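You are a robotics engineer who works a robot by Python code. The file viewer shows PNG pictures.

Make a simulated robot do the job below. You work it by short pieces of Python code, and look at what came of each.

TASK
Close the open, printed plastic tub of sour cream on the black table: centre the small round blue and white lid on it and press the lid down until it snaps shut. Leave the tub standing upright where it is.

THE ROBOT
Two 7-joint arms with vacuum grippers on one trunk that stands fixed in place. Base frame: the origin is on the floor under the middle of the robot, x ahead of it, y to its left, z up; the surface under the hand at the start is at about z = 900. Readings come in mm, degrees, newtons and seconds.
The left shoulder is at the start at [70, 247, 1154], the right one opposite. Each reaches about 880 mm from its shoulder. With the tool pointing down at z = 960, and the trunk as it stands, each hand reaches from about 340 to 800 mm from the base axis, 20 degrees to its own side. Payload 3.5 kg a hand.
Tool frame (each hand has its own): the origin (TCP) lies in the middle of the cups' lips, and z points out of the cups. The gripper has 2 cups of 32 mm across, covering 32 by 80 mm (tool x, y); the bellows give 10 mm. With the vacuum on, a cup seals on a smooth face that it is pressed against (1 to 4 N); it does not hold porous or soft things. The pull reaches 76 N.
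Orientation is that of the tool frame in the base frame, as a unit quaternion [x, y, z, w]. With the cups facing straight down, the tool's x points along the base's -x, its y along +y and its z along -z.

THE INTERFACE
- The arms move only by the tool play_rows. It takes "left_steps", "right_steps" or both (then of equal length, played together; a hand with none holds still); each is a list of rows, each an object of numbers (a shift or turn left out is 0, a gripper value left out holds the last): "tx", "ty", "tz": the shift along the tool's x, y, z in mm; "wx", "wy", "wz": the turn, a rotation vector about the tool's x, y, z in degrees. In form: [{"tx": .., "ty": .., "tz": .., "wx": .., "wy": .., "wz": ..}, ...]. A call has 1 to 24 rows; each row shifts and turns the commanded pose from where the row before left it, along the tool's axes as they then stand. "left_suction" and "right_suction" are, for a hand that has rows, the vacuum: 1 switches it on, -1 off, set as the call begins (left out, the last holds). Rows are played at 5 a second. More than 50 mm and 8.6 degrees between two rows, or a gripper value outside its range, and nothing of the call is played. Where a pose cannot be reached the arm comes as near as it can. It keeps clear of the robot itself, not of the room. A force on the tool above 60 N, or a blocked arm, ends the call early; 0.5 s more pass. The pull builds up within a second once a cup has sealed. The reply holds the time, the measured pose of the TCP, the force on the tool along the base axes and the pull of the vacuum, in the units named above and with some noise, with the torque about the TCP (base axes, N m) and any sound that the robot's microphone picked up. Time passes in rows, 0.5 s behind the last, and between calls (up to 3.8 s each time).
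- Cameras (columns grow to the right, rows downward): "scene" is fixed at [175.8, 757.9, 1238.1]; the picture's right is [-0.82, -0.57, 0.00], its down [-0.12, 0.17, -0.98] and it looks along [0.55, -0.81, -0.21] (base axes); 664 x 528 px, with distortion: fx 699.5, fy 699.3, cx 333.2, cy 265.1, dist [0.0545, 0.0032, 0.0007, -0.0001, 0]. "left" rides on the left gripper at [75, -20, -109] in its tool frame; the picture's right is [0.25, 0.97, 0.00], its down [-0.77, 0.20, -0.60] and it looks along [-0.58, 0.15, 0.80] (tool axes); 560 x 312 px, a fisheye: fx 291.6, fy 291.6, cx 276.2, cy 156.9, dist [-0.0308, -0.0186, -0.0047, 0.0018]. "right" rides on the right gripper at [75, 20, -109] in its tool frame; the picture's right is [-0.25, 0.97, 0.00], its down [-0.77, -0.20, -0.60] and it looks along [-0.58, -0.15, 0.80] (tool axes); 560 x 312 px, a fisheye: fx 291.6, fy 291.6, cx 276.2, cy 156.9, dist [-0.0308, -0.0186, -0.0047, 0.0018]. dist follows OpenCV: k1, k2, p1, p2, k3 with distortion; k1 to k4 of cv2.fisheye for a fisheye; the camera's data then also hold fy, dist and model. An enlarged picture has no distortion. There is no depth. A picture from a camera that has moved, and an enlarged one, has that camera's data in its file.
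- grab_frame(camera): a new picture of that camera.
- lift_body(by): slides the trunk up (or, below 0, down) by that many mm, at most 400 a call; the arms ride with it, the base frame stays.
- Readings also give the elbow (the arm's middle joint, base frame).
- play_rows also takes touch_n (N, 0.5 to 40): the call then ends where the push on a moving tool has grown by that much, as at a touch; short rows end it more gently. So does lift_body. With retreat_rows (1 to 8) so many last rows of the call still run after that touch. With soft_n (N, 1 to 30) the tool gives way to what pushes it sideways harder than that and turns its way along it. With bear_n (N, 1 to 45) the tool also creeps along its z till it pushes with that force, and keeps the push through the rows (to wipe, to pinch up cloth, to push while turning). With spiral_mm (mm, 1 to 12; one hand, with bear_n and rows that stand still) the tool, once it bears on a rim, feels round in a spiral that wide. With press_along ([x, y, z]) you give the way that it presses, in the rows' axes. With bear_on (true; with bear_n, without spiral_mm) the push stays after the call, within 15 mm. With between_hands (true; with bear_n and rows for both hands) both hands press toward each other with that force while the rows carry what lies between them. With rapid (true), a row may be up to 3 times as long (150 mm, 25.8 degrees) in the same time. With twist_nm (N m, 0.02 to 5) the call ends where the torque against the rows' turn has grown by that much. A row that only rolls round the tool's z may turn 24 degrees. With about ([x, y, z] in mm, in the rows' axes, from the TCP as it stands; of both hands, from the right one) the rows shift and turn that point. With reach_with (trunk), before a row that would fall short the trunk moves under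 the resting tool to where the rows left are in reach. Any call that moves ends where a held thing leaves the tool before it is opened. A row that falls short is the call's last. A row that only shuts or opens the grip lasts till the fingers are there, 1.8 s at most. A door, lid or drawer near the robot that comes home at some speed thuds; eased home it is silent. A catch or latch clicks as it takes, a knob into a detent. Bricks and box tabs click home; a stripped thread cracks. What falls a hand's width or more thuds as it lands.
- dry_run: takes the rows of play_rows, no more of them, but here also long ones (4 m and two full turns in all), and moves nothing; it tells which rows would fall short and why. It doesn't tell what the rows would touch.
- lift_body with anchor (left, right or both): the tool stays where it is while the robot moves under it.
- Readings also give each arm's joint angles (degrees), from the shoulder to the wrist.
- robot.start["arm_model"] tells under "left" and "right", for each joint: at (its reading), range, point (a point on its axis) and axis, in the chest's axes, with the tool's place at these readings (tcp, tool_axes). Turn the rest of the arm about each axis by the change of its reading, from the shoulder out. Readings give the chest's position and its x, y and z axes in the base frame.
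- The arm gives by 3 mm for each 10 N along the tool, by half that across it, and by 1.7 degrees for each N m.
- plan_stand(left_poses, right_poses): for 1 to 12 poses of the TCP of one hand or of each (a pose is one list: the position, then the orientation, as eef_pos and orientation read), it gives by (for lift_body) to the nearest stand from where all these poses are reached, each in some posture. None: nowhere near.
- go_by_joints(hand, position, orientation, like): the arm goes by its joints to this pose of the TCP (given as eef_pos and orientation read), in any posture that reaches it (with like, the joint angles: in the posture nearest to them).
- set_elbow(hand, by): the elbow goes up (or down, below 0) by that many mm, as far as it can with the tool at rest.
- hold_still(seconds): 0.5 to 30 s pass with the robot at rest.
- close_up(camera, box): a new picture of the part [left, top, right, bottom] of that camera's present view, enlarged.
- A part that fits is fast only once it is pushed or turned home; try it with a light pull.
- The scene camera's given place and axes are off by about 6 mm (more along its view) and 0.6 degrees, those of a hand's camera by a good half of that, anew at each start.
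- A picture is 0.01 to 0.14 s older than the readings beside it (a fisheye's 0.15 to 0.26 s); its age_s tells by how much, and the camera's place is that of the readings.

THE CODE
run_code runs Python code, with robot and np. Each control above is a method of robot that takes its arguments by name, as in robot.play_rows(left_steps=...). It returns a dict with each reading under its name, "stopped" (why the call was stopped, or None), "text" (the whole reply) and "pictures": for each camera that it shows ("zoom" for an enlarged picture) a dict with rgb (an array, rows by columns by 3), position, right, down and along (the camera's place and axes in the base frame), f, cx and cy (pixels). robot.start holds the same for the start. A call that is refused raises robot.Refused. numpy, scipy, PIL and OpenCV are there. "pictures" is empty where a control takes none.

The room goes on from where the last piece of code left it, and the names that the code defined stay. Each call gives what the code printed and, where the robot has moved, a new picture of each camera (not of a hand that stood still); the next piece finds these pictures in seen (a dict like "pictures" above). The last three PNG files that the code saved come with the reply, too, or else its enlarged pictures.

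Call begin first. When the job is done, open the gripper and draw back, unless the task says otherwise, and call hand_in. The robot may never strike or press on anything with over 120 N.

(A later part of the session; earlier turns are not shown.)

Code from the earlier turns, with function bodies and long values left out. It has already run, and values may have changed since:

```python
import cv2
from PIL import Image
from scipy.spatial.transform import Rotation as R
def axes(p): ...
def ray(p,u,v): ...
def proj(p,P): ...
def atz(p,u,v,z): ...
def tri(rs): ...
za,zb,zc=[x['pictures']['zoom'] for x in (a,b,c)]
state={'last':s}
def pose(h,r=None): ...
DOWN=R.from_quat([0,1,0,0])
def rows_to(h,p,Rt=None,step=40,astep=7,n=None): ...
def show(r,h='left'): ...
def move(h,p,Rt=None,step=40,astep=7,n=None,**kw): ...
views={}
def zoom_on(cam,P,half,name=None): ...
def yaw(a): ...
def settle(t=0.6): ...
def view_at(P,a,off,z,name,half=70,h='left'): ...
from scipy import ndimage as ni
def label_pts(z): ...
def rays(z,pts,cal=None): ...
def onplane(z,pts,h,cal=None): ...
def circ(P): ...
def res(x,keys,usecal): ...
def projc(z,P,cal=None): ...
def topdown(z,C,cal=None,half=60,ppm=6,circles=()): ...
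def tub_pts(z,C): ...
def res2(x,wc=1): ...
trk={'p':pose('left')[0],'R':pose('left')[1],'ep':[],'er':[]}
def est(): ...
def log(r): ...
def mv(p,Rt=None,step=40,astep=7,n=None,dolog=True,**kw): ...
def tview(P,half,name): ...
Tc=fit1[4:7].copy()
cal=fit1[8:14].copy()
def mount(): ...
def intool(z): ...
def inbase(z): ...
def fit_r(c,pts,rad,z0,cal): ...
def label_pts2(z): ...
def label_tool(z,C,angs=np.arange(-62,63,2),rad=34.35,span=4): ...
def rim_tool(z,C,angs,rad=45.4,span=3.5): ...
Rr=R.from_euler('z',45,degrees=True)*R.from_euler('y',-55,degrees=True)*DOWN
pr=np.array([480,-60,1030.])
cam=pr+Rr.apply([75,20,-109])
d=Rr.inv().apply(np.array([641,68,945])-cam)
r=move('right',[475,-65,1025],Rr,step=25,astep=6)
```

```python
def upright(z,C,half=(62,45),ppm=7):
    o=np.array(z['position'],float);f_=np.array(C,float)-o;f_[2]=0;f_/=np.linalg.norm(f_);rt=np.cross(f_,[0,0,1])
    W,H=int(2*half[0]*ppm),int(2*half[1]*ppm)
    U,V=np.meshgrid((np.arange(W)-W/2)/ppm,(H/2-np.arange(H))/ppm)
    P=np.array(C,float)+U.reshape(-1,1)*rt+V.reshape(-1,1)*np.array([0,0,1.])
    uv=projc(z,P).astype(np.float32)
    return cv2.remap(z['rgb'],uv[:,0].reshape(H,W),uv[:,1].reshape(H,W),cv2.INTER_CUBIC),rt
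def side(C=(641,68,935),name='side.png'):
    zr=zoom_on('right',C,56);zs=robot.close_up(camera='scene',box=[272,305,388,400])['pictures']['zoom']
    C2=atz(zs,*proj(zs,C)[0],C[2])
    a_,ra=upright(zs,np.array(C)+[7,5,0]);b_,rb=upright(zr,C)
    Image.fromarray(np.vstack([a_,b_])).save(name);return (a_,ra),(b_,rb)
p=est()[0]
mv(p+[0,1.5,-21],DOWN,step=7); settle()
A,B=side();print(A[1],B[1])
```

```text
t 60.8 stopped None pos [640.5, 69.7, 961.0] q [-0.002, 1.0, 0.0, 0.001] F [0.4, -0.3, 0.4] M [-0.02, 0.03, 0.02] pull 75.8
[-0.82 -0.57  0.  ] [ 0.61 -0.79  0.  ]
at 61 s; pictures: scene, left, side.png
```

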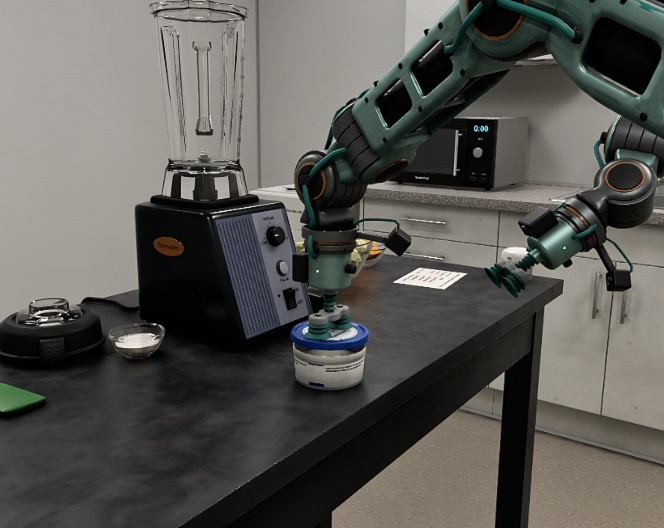

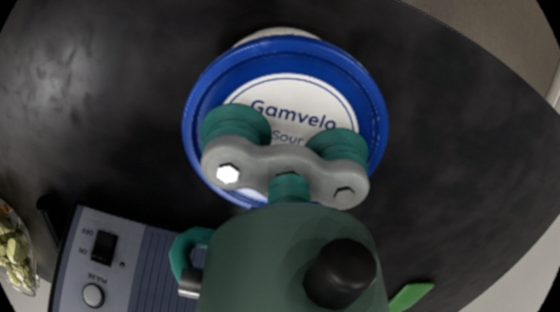

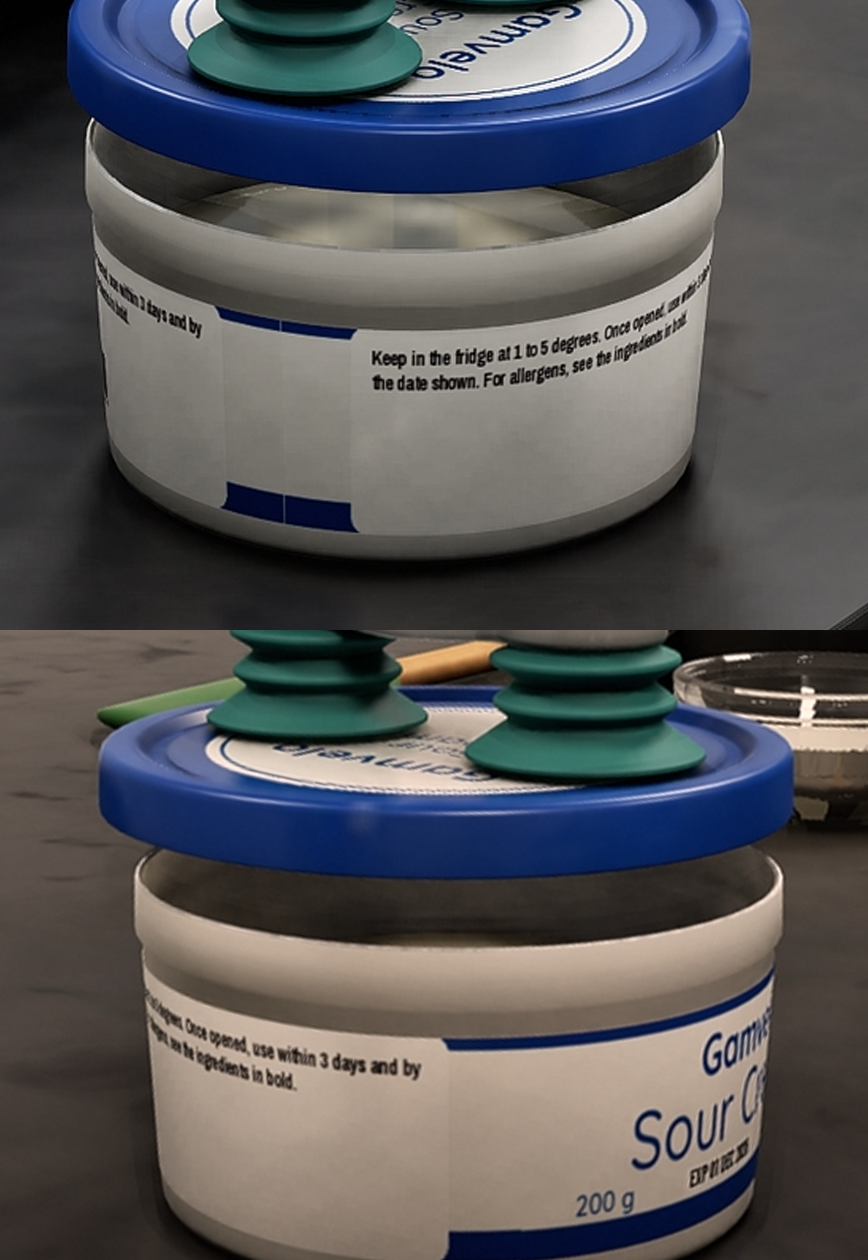

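```python
def side(C=(641,68,940),name='side.png'):
    zr=zoom_on('right',C,56);zs=robot.close_up(camera='scene',box=[272,300,388,398])['pictures']['zoom']
    a_,ra=upright(zs,np.array(C)+[10,7,8],half=(60,42));b_,rb=upright(zr,np.array(C)+[2,-2.5,0],half=(60,42))
    Image.fromarray(np.vstack([a_,b_])).save(name)
    for im in (a_,b_):
        im=im.astype(float);bl=ni.binary_opening((im[...,2]>im[...,0]+25)&(im[...,2]>im[...,1]+18),iterations=2)
        lab,n=ni.label(bl);sz=ni.sum(bl,lab,range(1,n+1));m=lab==1+np.argmax(sz);xs=np.where(m.any(0))[0]
        print('lid',xs[0],xs[-1],(xs[0]+xs[-1])/2,'bottom at ends',[np.where(m[:,int(xs[0]+t*(xs[-1]-xs[0]))])[0].max() for t in (0.03,0.15,0.5,0.85,0.97)])
    return a_,b_
p=est()[0]
mv(p+[1.7,-0.9,-4],None,step=3); settle()
A,B=side()
```

```text
t 62.1 stopped None pos [642.6, 69.1, 958.0] q [-0.002, 1.0, 0.0, 0.001] F [-0.8, -0.9, 0.9] M [-0.01, -0.02, -0.02] pull 76.3
lid 73 756 414.5 bottom at ends [np.int64(207), np.int64(252), np.int64(289), np.int64(259), np.int64(216)]
lid 72 766 419.0 bottom at ends [np.int64(242), np.int64(272), np.int64(294), np.int64(274), np.int64(245)]
at 63 s; pictures: scene, left, side.png
```

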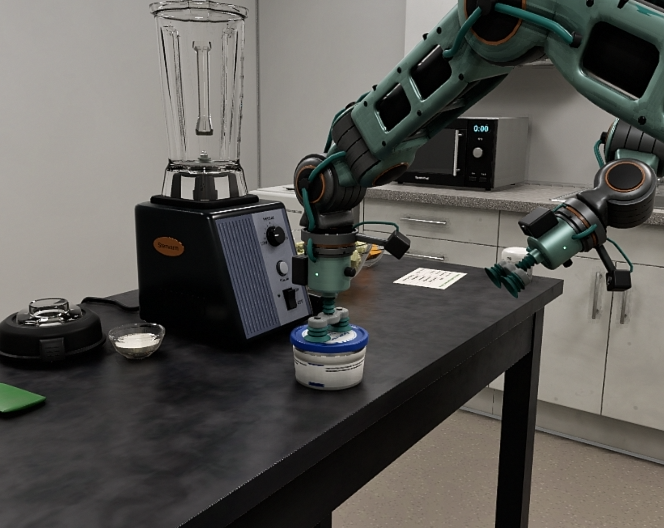

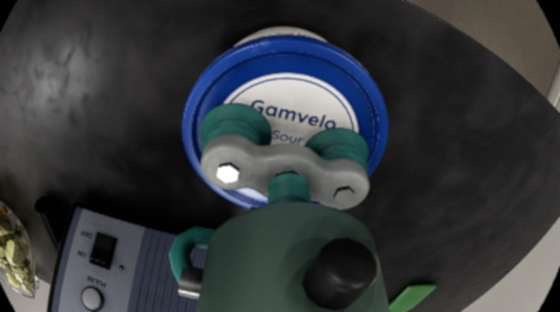

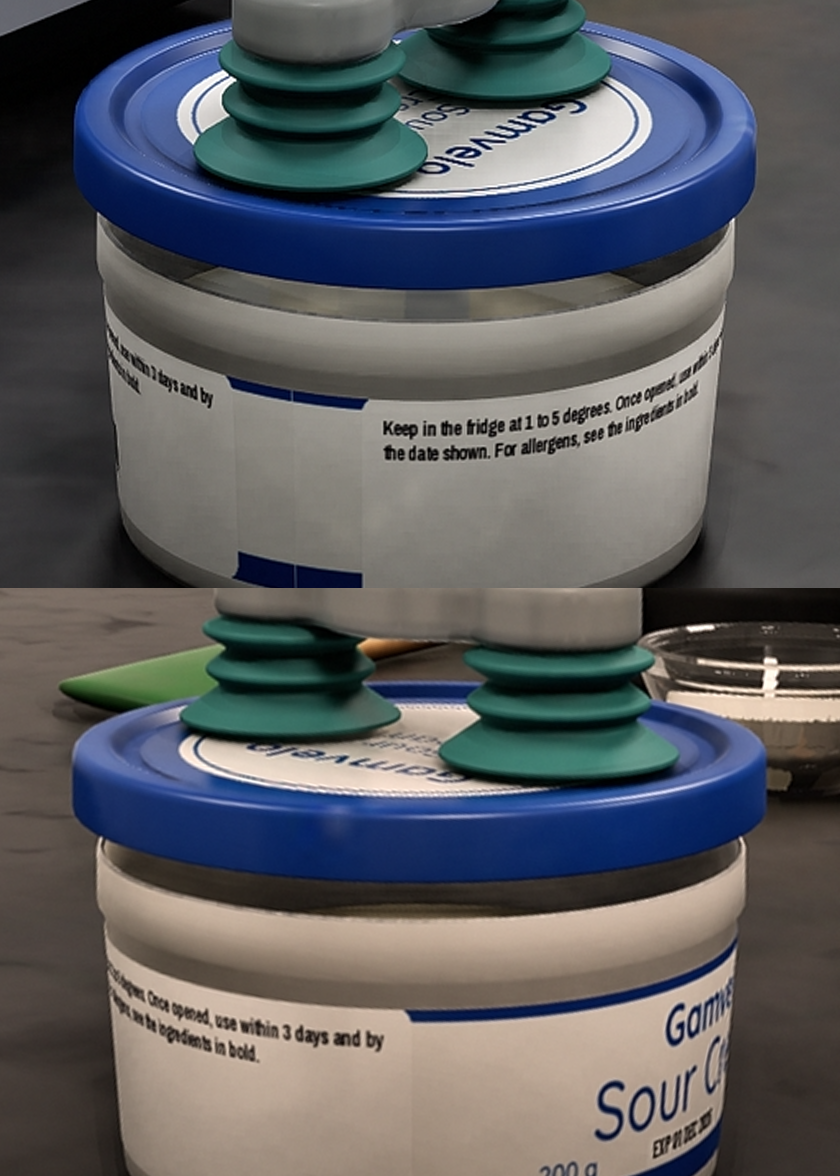

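```python
r=robot.play_rows(left_steps=[{'tx':-0.1,'ty':-0.3,'tz':1}]+[{'tz':1}]*17,touch_n=4); state['last']=r; print(r['text'])
r=settle(0.6); print(r['left_mean force'],r['left_moment'],r['left_eef_pos'])
A,B=side()
```

```text
time_s: 65.8
left_eef_pos: [642.1, 68.7, 946.1]
left_orientation: [-0.002, 1.0, 0.002, 0.001]
left_wrist_force: [0.3, -1.3, -0.8]
left_moment: [0.11, 0.03, -0.01]
left_pull: 75.5
left_joint angles: [122.2, -10.9, 19.0, 69.7, 17.1, -51.2, 6.1]
left_elbow: [381.1, 168.6, 1314.2]
right_eef_pos: [475.0, -64.4, 1023.9]
right_orientation: [-0.339, 0.82, 0.178, 0.425]
right_wrist_force: [0.3, -0.6, -0.1]
right_moment: [0.0, -0.06, 0.02]
right_pull: 0.0
right_joint angles: [127.3, 37.7, 49.7, 138.2, 18.6, 30.7, -51.1]
right_elbow: [321.0, -447.5, 1317.5]
left joints allow a turn about the tool's z of: [110.0, -210.0]
trunk travel left (down, up): [-650.0, 190.0]
chest position: [-0.9, -0.1, 1154.3]
chest axes: [[1.0, 0.0, 0.0001], [0.0, 1.0, 0.0001], [-0.0001, -0.0001, 1.0]]
heard: snap
stopped in row 13 (left hand): the force on the tool changed by as much as was asked; the commanded pose now lies on the row's line, as far along as the tool got
[-0.16, -1.39, 0.3] [0.09, 0.0, -0.02] [643.6, 68.5, 947.0]
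lid 73 756 414.5 bottom at ends [np.int64(280), np.int64(327), np.int64(366), np.int64(335), np.int64(291)]
lid 80 774 427.0 bottom at ends [np.int64(324), np.int64(358), np.int64(384), np.int64(361), np.int64(328)]
at 66 s; pictures: scene, left, side.png
```

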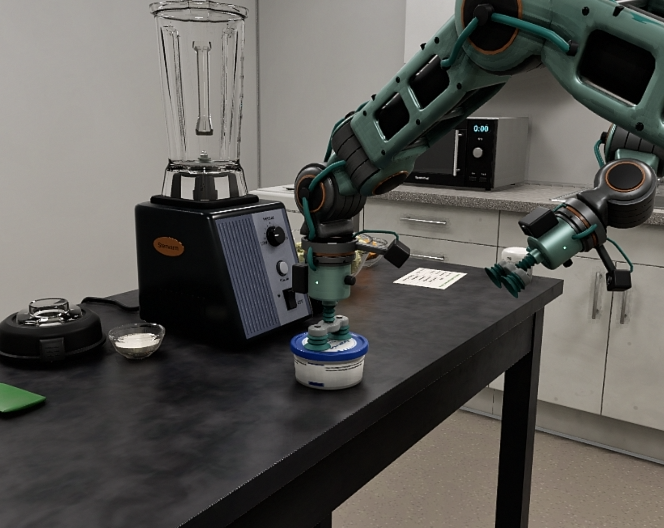

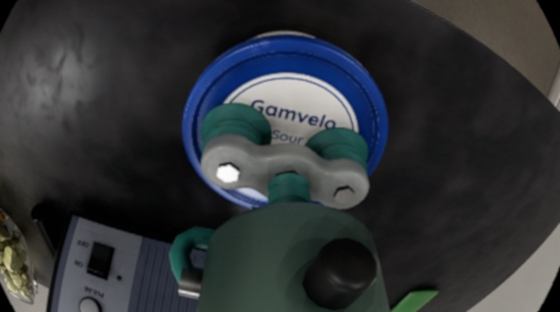

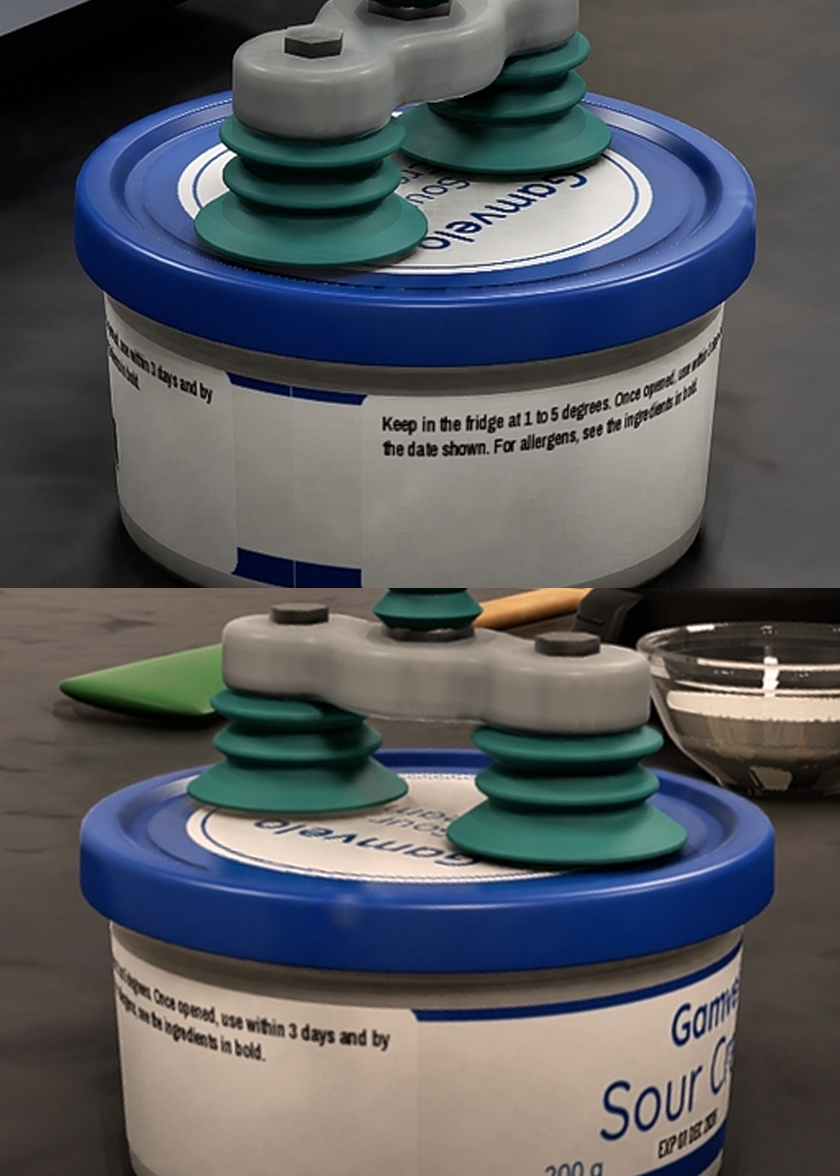

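```python
r=robot.play_rows(left_steps=[{}]*8,bear_n=20); state['last']=r; print(r['text'])
A2,B2=side()
```

```text
time_s: 68.2
left_eef_pos: [643.0, 68.2, 944.0]
left_orientation: [-0.003, 1.0, 0.0, 0.002]
left_wrist_force: [0.4, -1.6, 18.5]
left_mean force: [0.43, -0.71, 15.76]
left_moment: [0.07, 0.12, 0.02]
left_pull: 75.9
left_joint angles: [121.6, -10.9, 18.8, 69.2, 16.9, -50.9, 6.1]
left_elbow: [381.7, 167.6, 1311.6]
right_eef_pos: [473.3, -63.9, 1024.7]
right_orientation: [-0.34, 0.819, 0.178, 0.426]
right_wrist_force: [0.7, 0.4, 0.5]
right_mean force: [-0.13, -0.09, 0.12]
right_moment: [-0.05, 0.01, -0.01]
right_pull: 0.1
right_joint angles: [127.3, 37.7, 49.7, 138.2, 18.5, 30.7, -51.1]
right_elbow: [319.7, -445.6, 1315.8]
left joints allow a turn about the tool's z of: [110.0, -210.0]
trunk travel left (down, up): [-650.0, 190.0]
chest position: [-2.6, 0.0, 1153.4]
chest axes: [[1.0, 0.0, 0.0021], [0.0, 1.0, 0.0002], [-0.0021, -0.0002, 1.0]]
lid 74 756 415.0 bottom at ends [np.int64(283), np.int64(331), np.int64(369), np.int64(338), np.int64(294)]
lid 74 767 420.5 bottom at ends [np.int64(332), np.int64(365), np.int64(390), np.int64(365), np.int64(332)]
at 68 s; pictures: scene, side.png
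```

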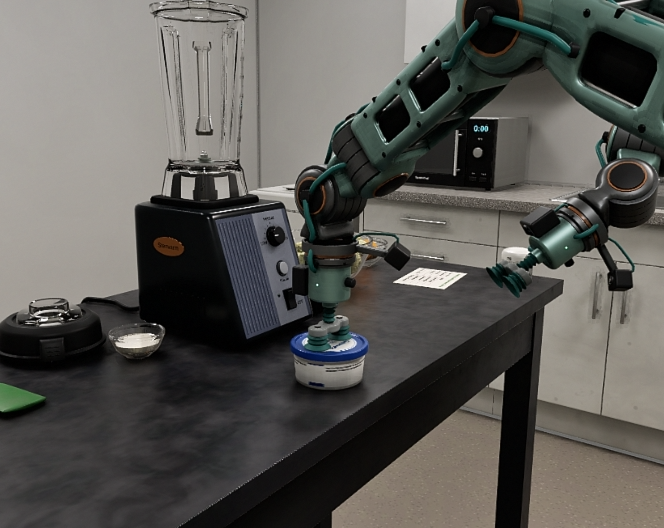

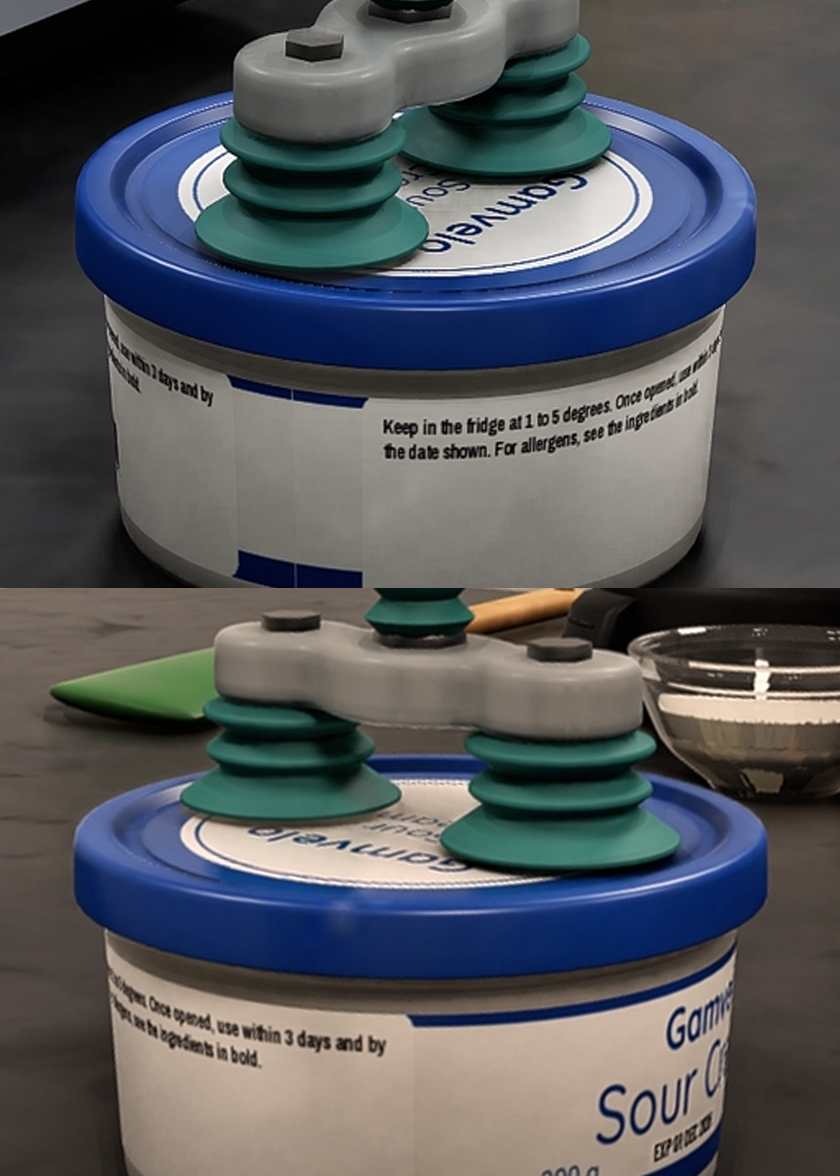

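```python
for i in range(7):
    r=robot.play_rows(left_steps=[{'tz':-1},{'tz':-1},{},{},{}]); state['last']=r
    print(i,r['left_eef_pos'],r['left_mean force'],r['stopped'],[l for l in r['text'].splitlines() if 'heard' in l])
    if r['left_mean force'][2]<-0.8 or r['left_eef_pos'][2]>948.5: break
r=settle(1.0);print(r['left_eef_pos'],r['left_mean force'])
A3,B3=side()
```

```text
0 [643.7, 67.9, 943.5] [-1.31, -1.28, 11.74] None []
1 [643.7, 67.9, 943.0] [-0.01, -0.81, 6.59] None []
2 [645.5, 69.2, 942.6] [0.09, -0.68, 3.42] None []
3 [645.0, 69.3, 942.8] [0.19, -1.25, 0.65] None []
4 [643.4, 69.9, 945.2] [0.22, -1.58, -2.02] None []
[643.3, 69.9, 945.2] [0.0, -1.49, -1.71]
lid 71 753 412.0 bottom at ends [np.int64(278), np.int64(324), np.int64(362), np.int64(331), np.int64(288)]
lid 68 762 415.0 bottom at ends [np.int64(313), np.int64(346), np.int64(372), np.int64(349), np.int64(317)]
at 75 s; pictures: scene, side.png
```

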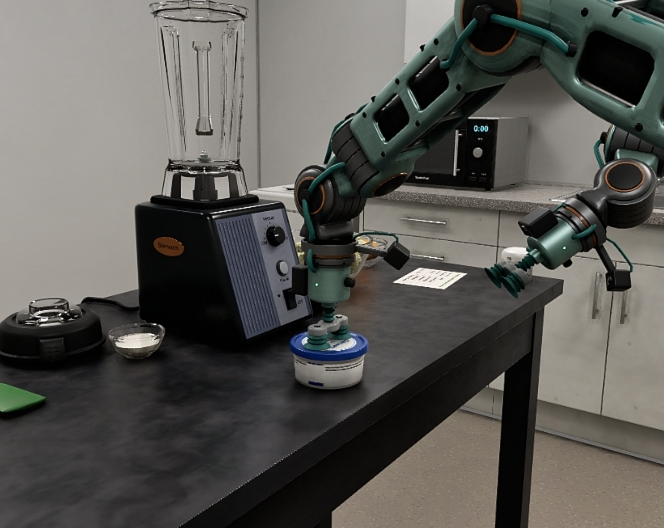

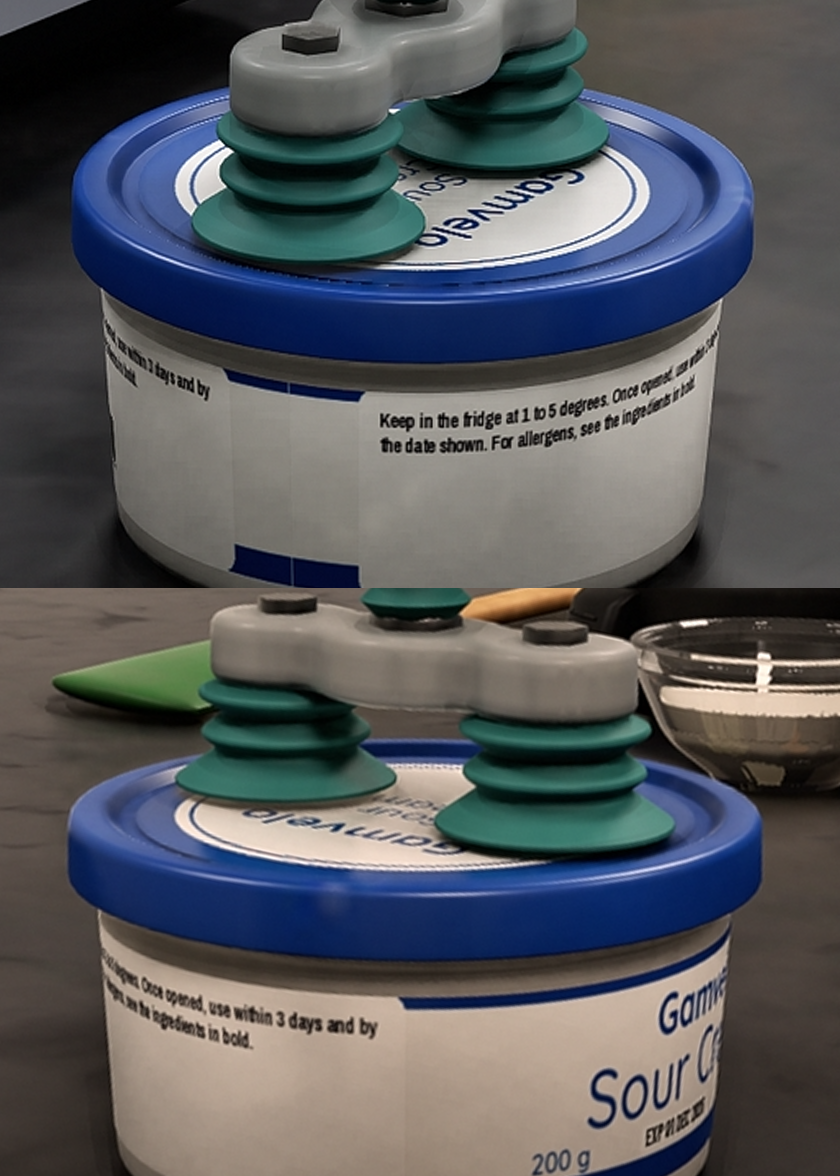

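```python
def heard(r): return [l for l in r['text'].splitlines() if 'heard' in l]
r=robot.play_rows(left_steps=[{'tz':1}]*3+[{}]*2); print(r['left_eef_pos'],r['left_mean force'],heard(r))
r=robot.play_rows(left_steps=[{}]*8,bear_n=20); print(r['left_eef_pos'],r['left_wrist_force'],heard(r))
r=robot.play_rows(left_steps=[{'tz':-1}]*4+[{}]*3); print(r['left_eef_pos'],r['left_mean force'],heard(r))
r=robot.play_rows(left_steps=[{}]*8,left_suction=-1); print(r['left_eef_pos'],r['left_mean force'],r['left_pull'],heard(r))
state['last']=r
if r['left_pull']<1.5:
    r=robot.play_rows(left_steps=[{'tz':-2}]*8+[{'tz':-8}]*2+[{}]*2); state['last']=r; show(r); print(heard(r))
A4,B4=side()
```

```text
[644.8, 68.4, 944.2] [0.13, -0.56, 3.68] []
[642.7, 68.5, 942.1] [1.2, -0.3, 18.1] []
[643.5, 68.6, 941.7] [0.76, -1.51, 9.09] []
[643.0, 68.7, 938.9] [0.35, -1.19, 6.44] 0.0 []
t 84.6 stopped None pos [644.4, 69.1, 967.3] q [0.003, 1.0, -0.001, -0.002] F [0.3, 1.3, 0.4] M [0.03, 0.02, 0.0] pull 0.0
[]
lid 72 755 413.5 bottom at ends [np.int64(285), np.int64(332), np.int64(370), np.int64(339), np.int64(295)]
lid 65 759 412.0 bottom at ends [np.int64(321), np.int64(354), np.int64(379), np.int64(356), np.int64(323)]
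at 85 s; pictures: scene, left, side.png
```

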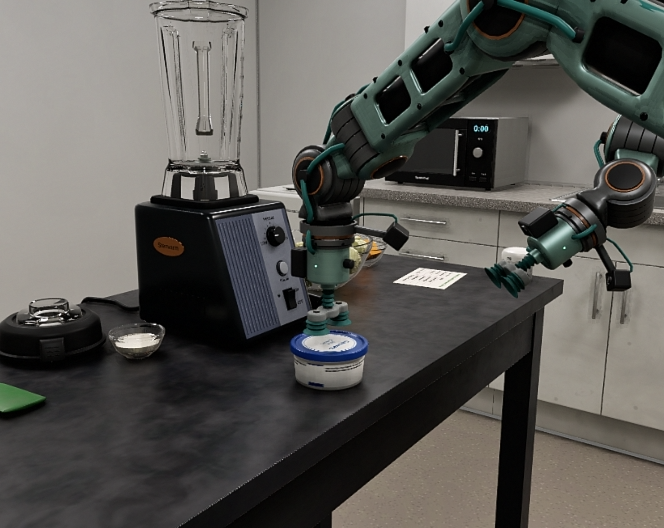

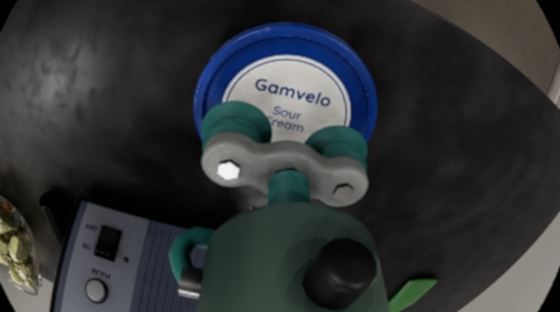

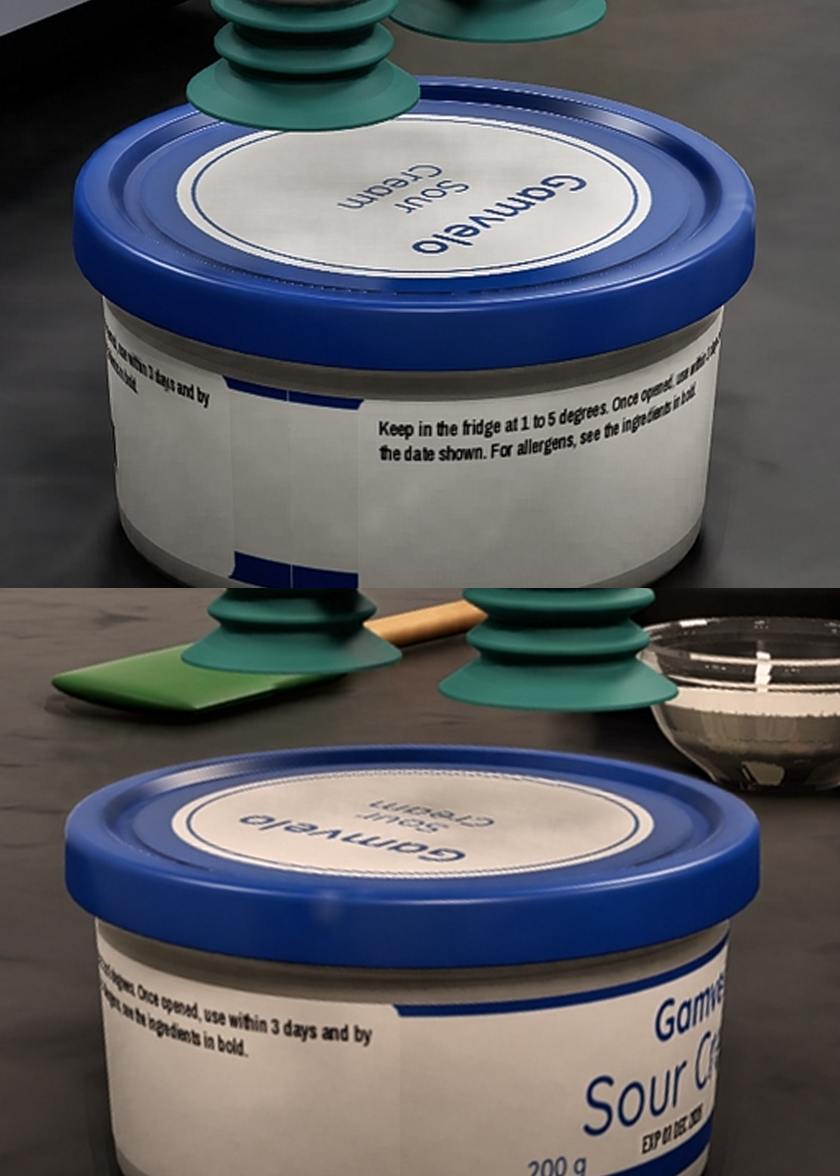

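```python
move('left',[630,80,1090],DOWN,step=25); settle()
z=zoom_on('left',[642,69,945],75)
print('lid centre',fit_r(z,label_pts2(z),34.35,945,cal),'tub was',Tc)
move('left',[540,300,1140],DOWN,step=30)
A5,B5=side()
move('right',[520,-200,1136],DOWN,step=25,astep=6)
r=settle(2); print(heard(r))
zs=robot.close_up(camera='scene',box=[270,310,390,405])['pictures']['zoom']
Image.fromarray(np.hstack([za['rgb'],zs['rgb']])).save('before_after.png')
```

```text
t 86.0 stopped None pos [628.7, 81.5, 1090.9] q [-0.003, 1.0, 0.002, 0.002] F [-1.0, -1.0, 0.5] M [-0.01, -0.03, -0.02] pull 0.0
lid centre (array([642.01,  67.82, 944.42]), np.float64(0.08298496094607717)) tub was [640.71  68.53 944.58]
t 89.5 stopped None pos [535.6, 300.0, 1140.0] q [-0.003, 1.0, 0.001, 0.003] F [0.1, 0.3, 0.2] M [0.03, 0.01, 0.03] pull 0.0
lid 72 755 413.5 bottom at ends [np.int64(285), np.int64(331), np.int64(370), np.int64(339), np.int64(294)]
lid 67 761 414.0 bottom at ends [np.int64(322), np.int64(355), np.int64(381), np.int64(357), np.int64(324)]
t 92.4 stopped None pos [521.6, -200.0, 1134.8] q [-0.003, 1.0, 0.0, -0.001] F [-0.6, -0.1, -0.4] M [-0.01, 0.0, 0.0] pull 0.1
[]
at 94 s; pictures: scene, right, left, side.png, before_after.png
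```

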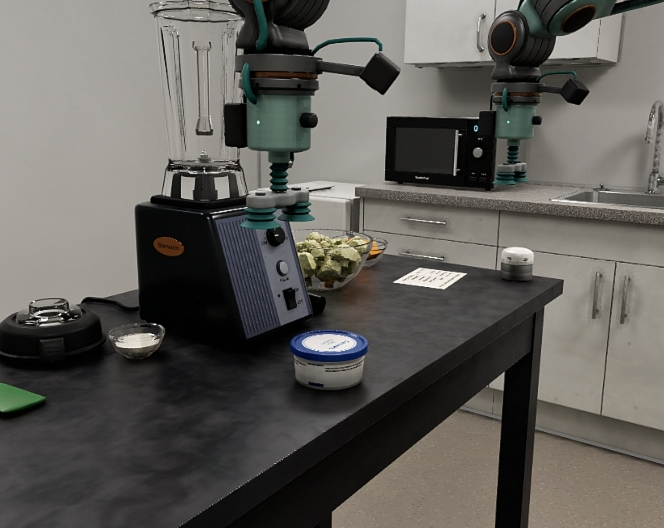

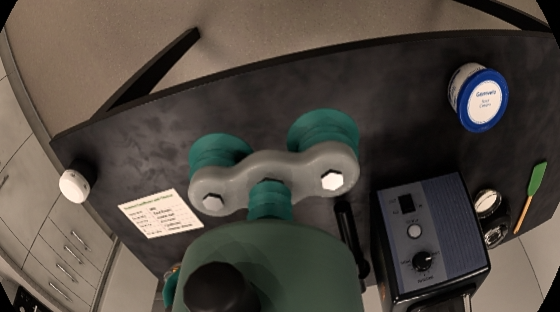

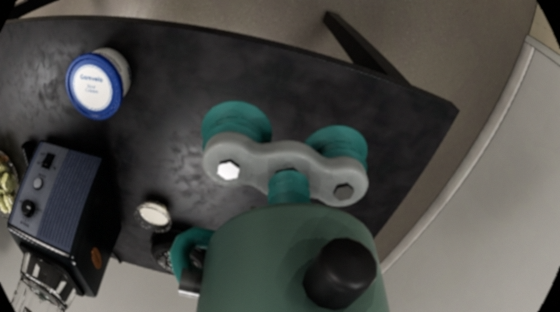

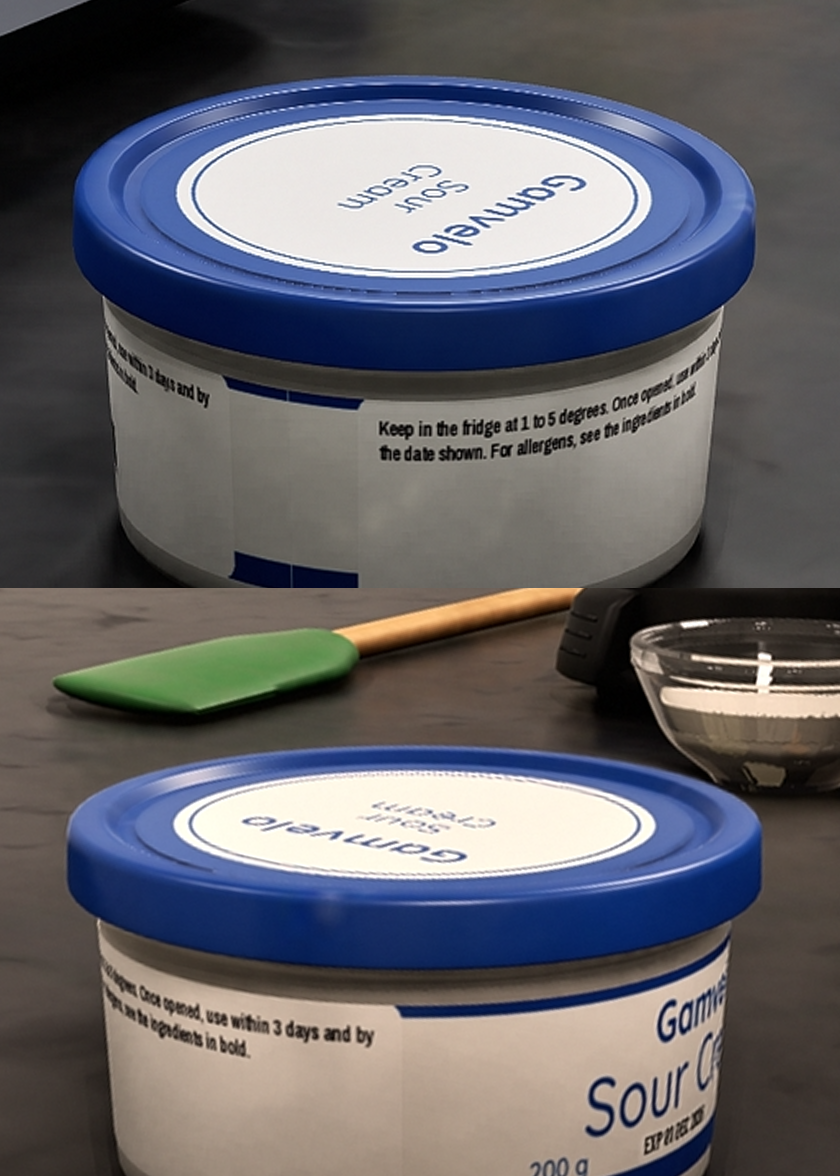

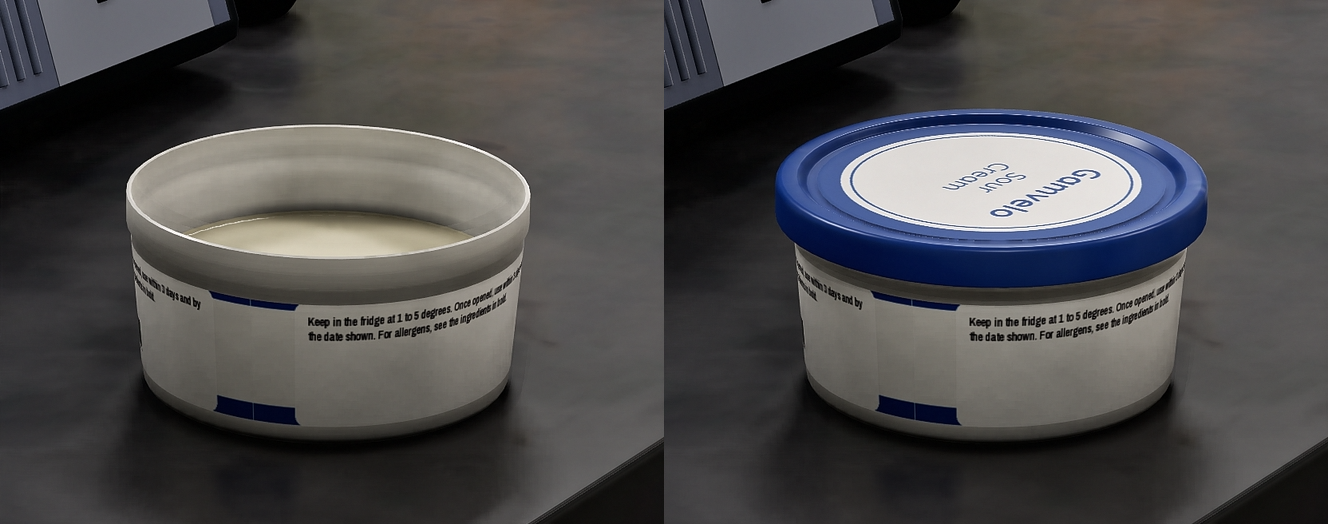

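Request:
hand_in()

```text
Handed in.
```

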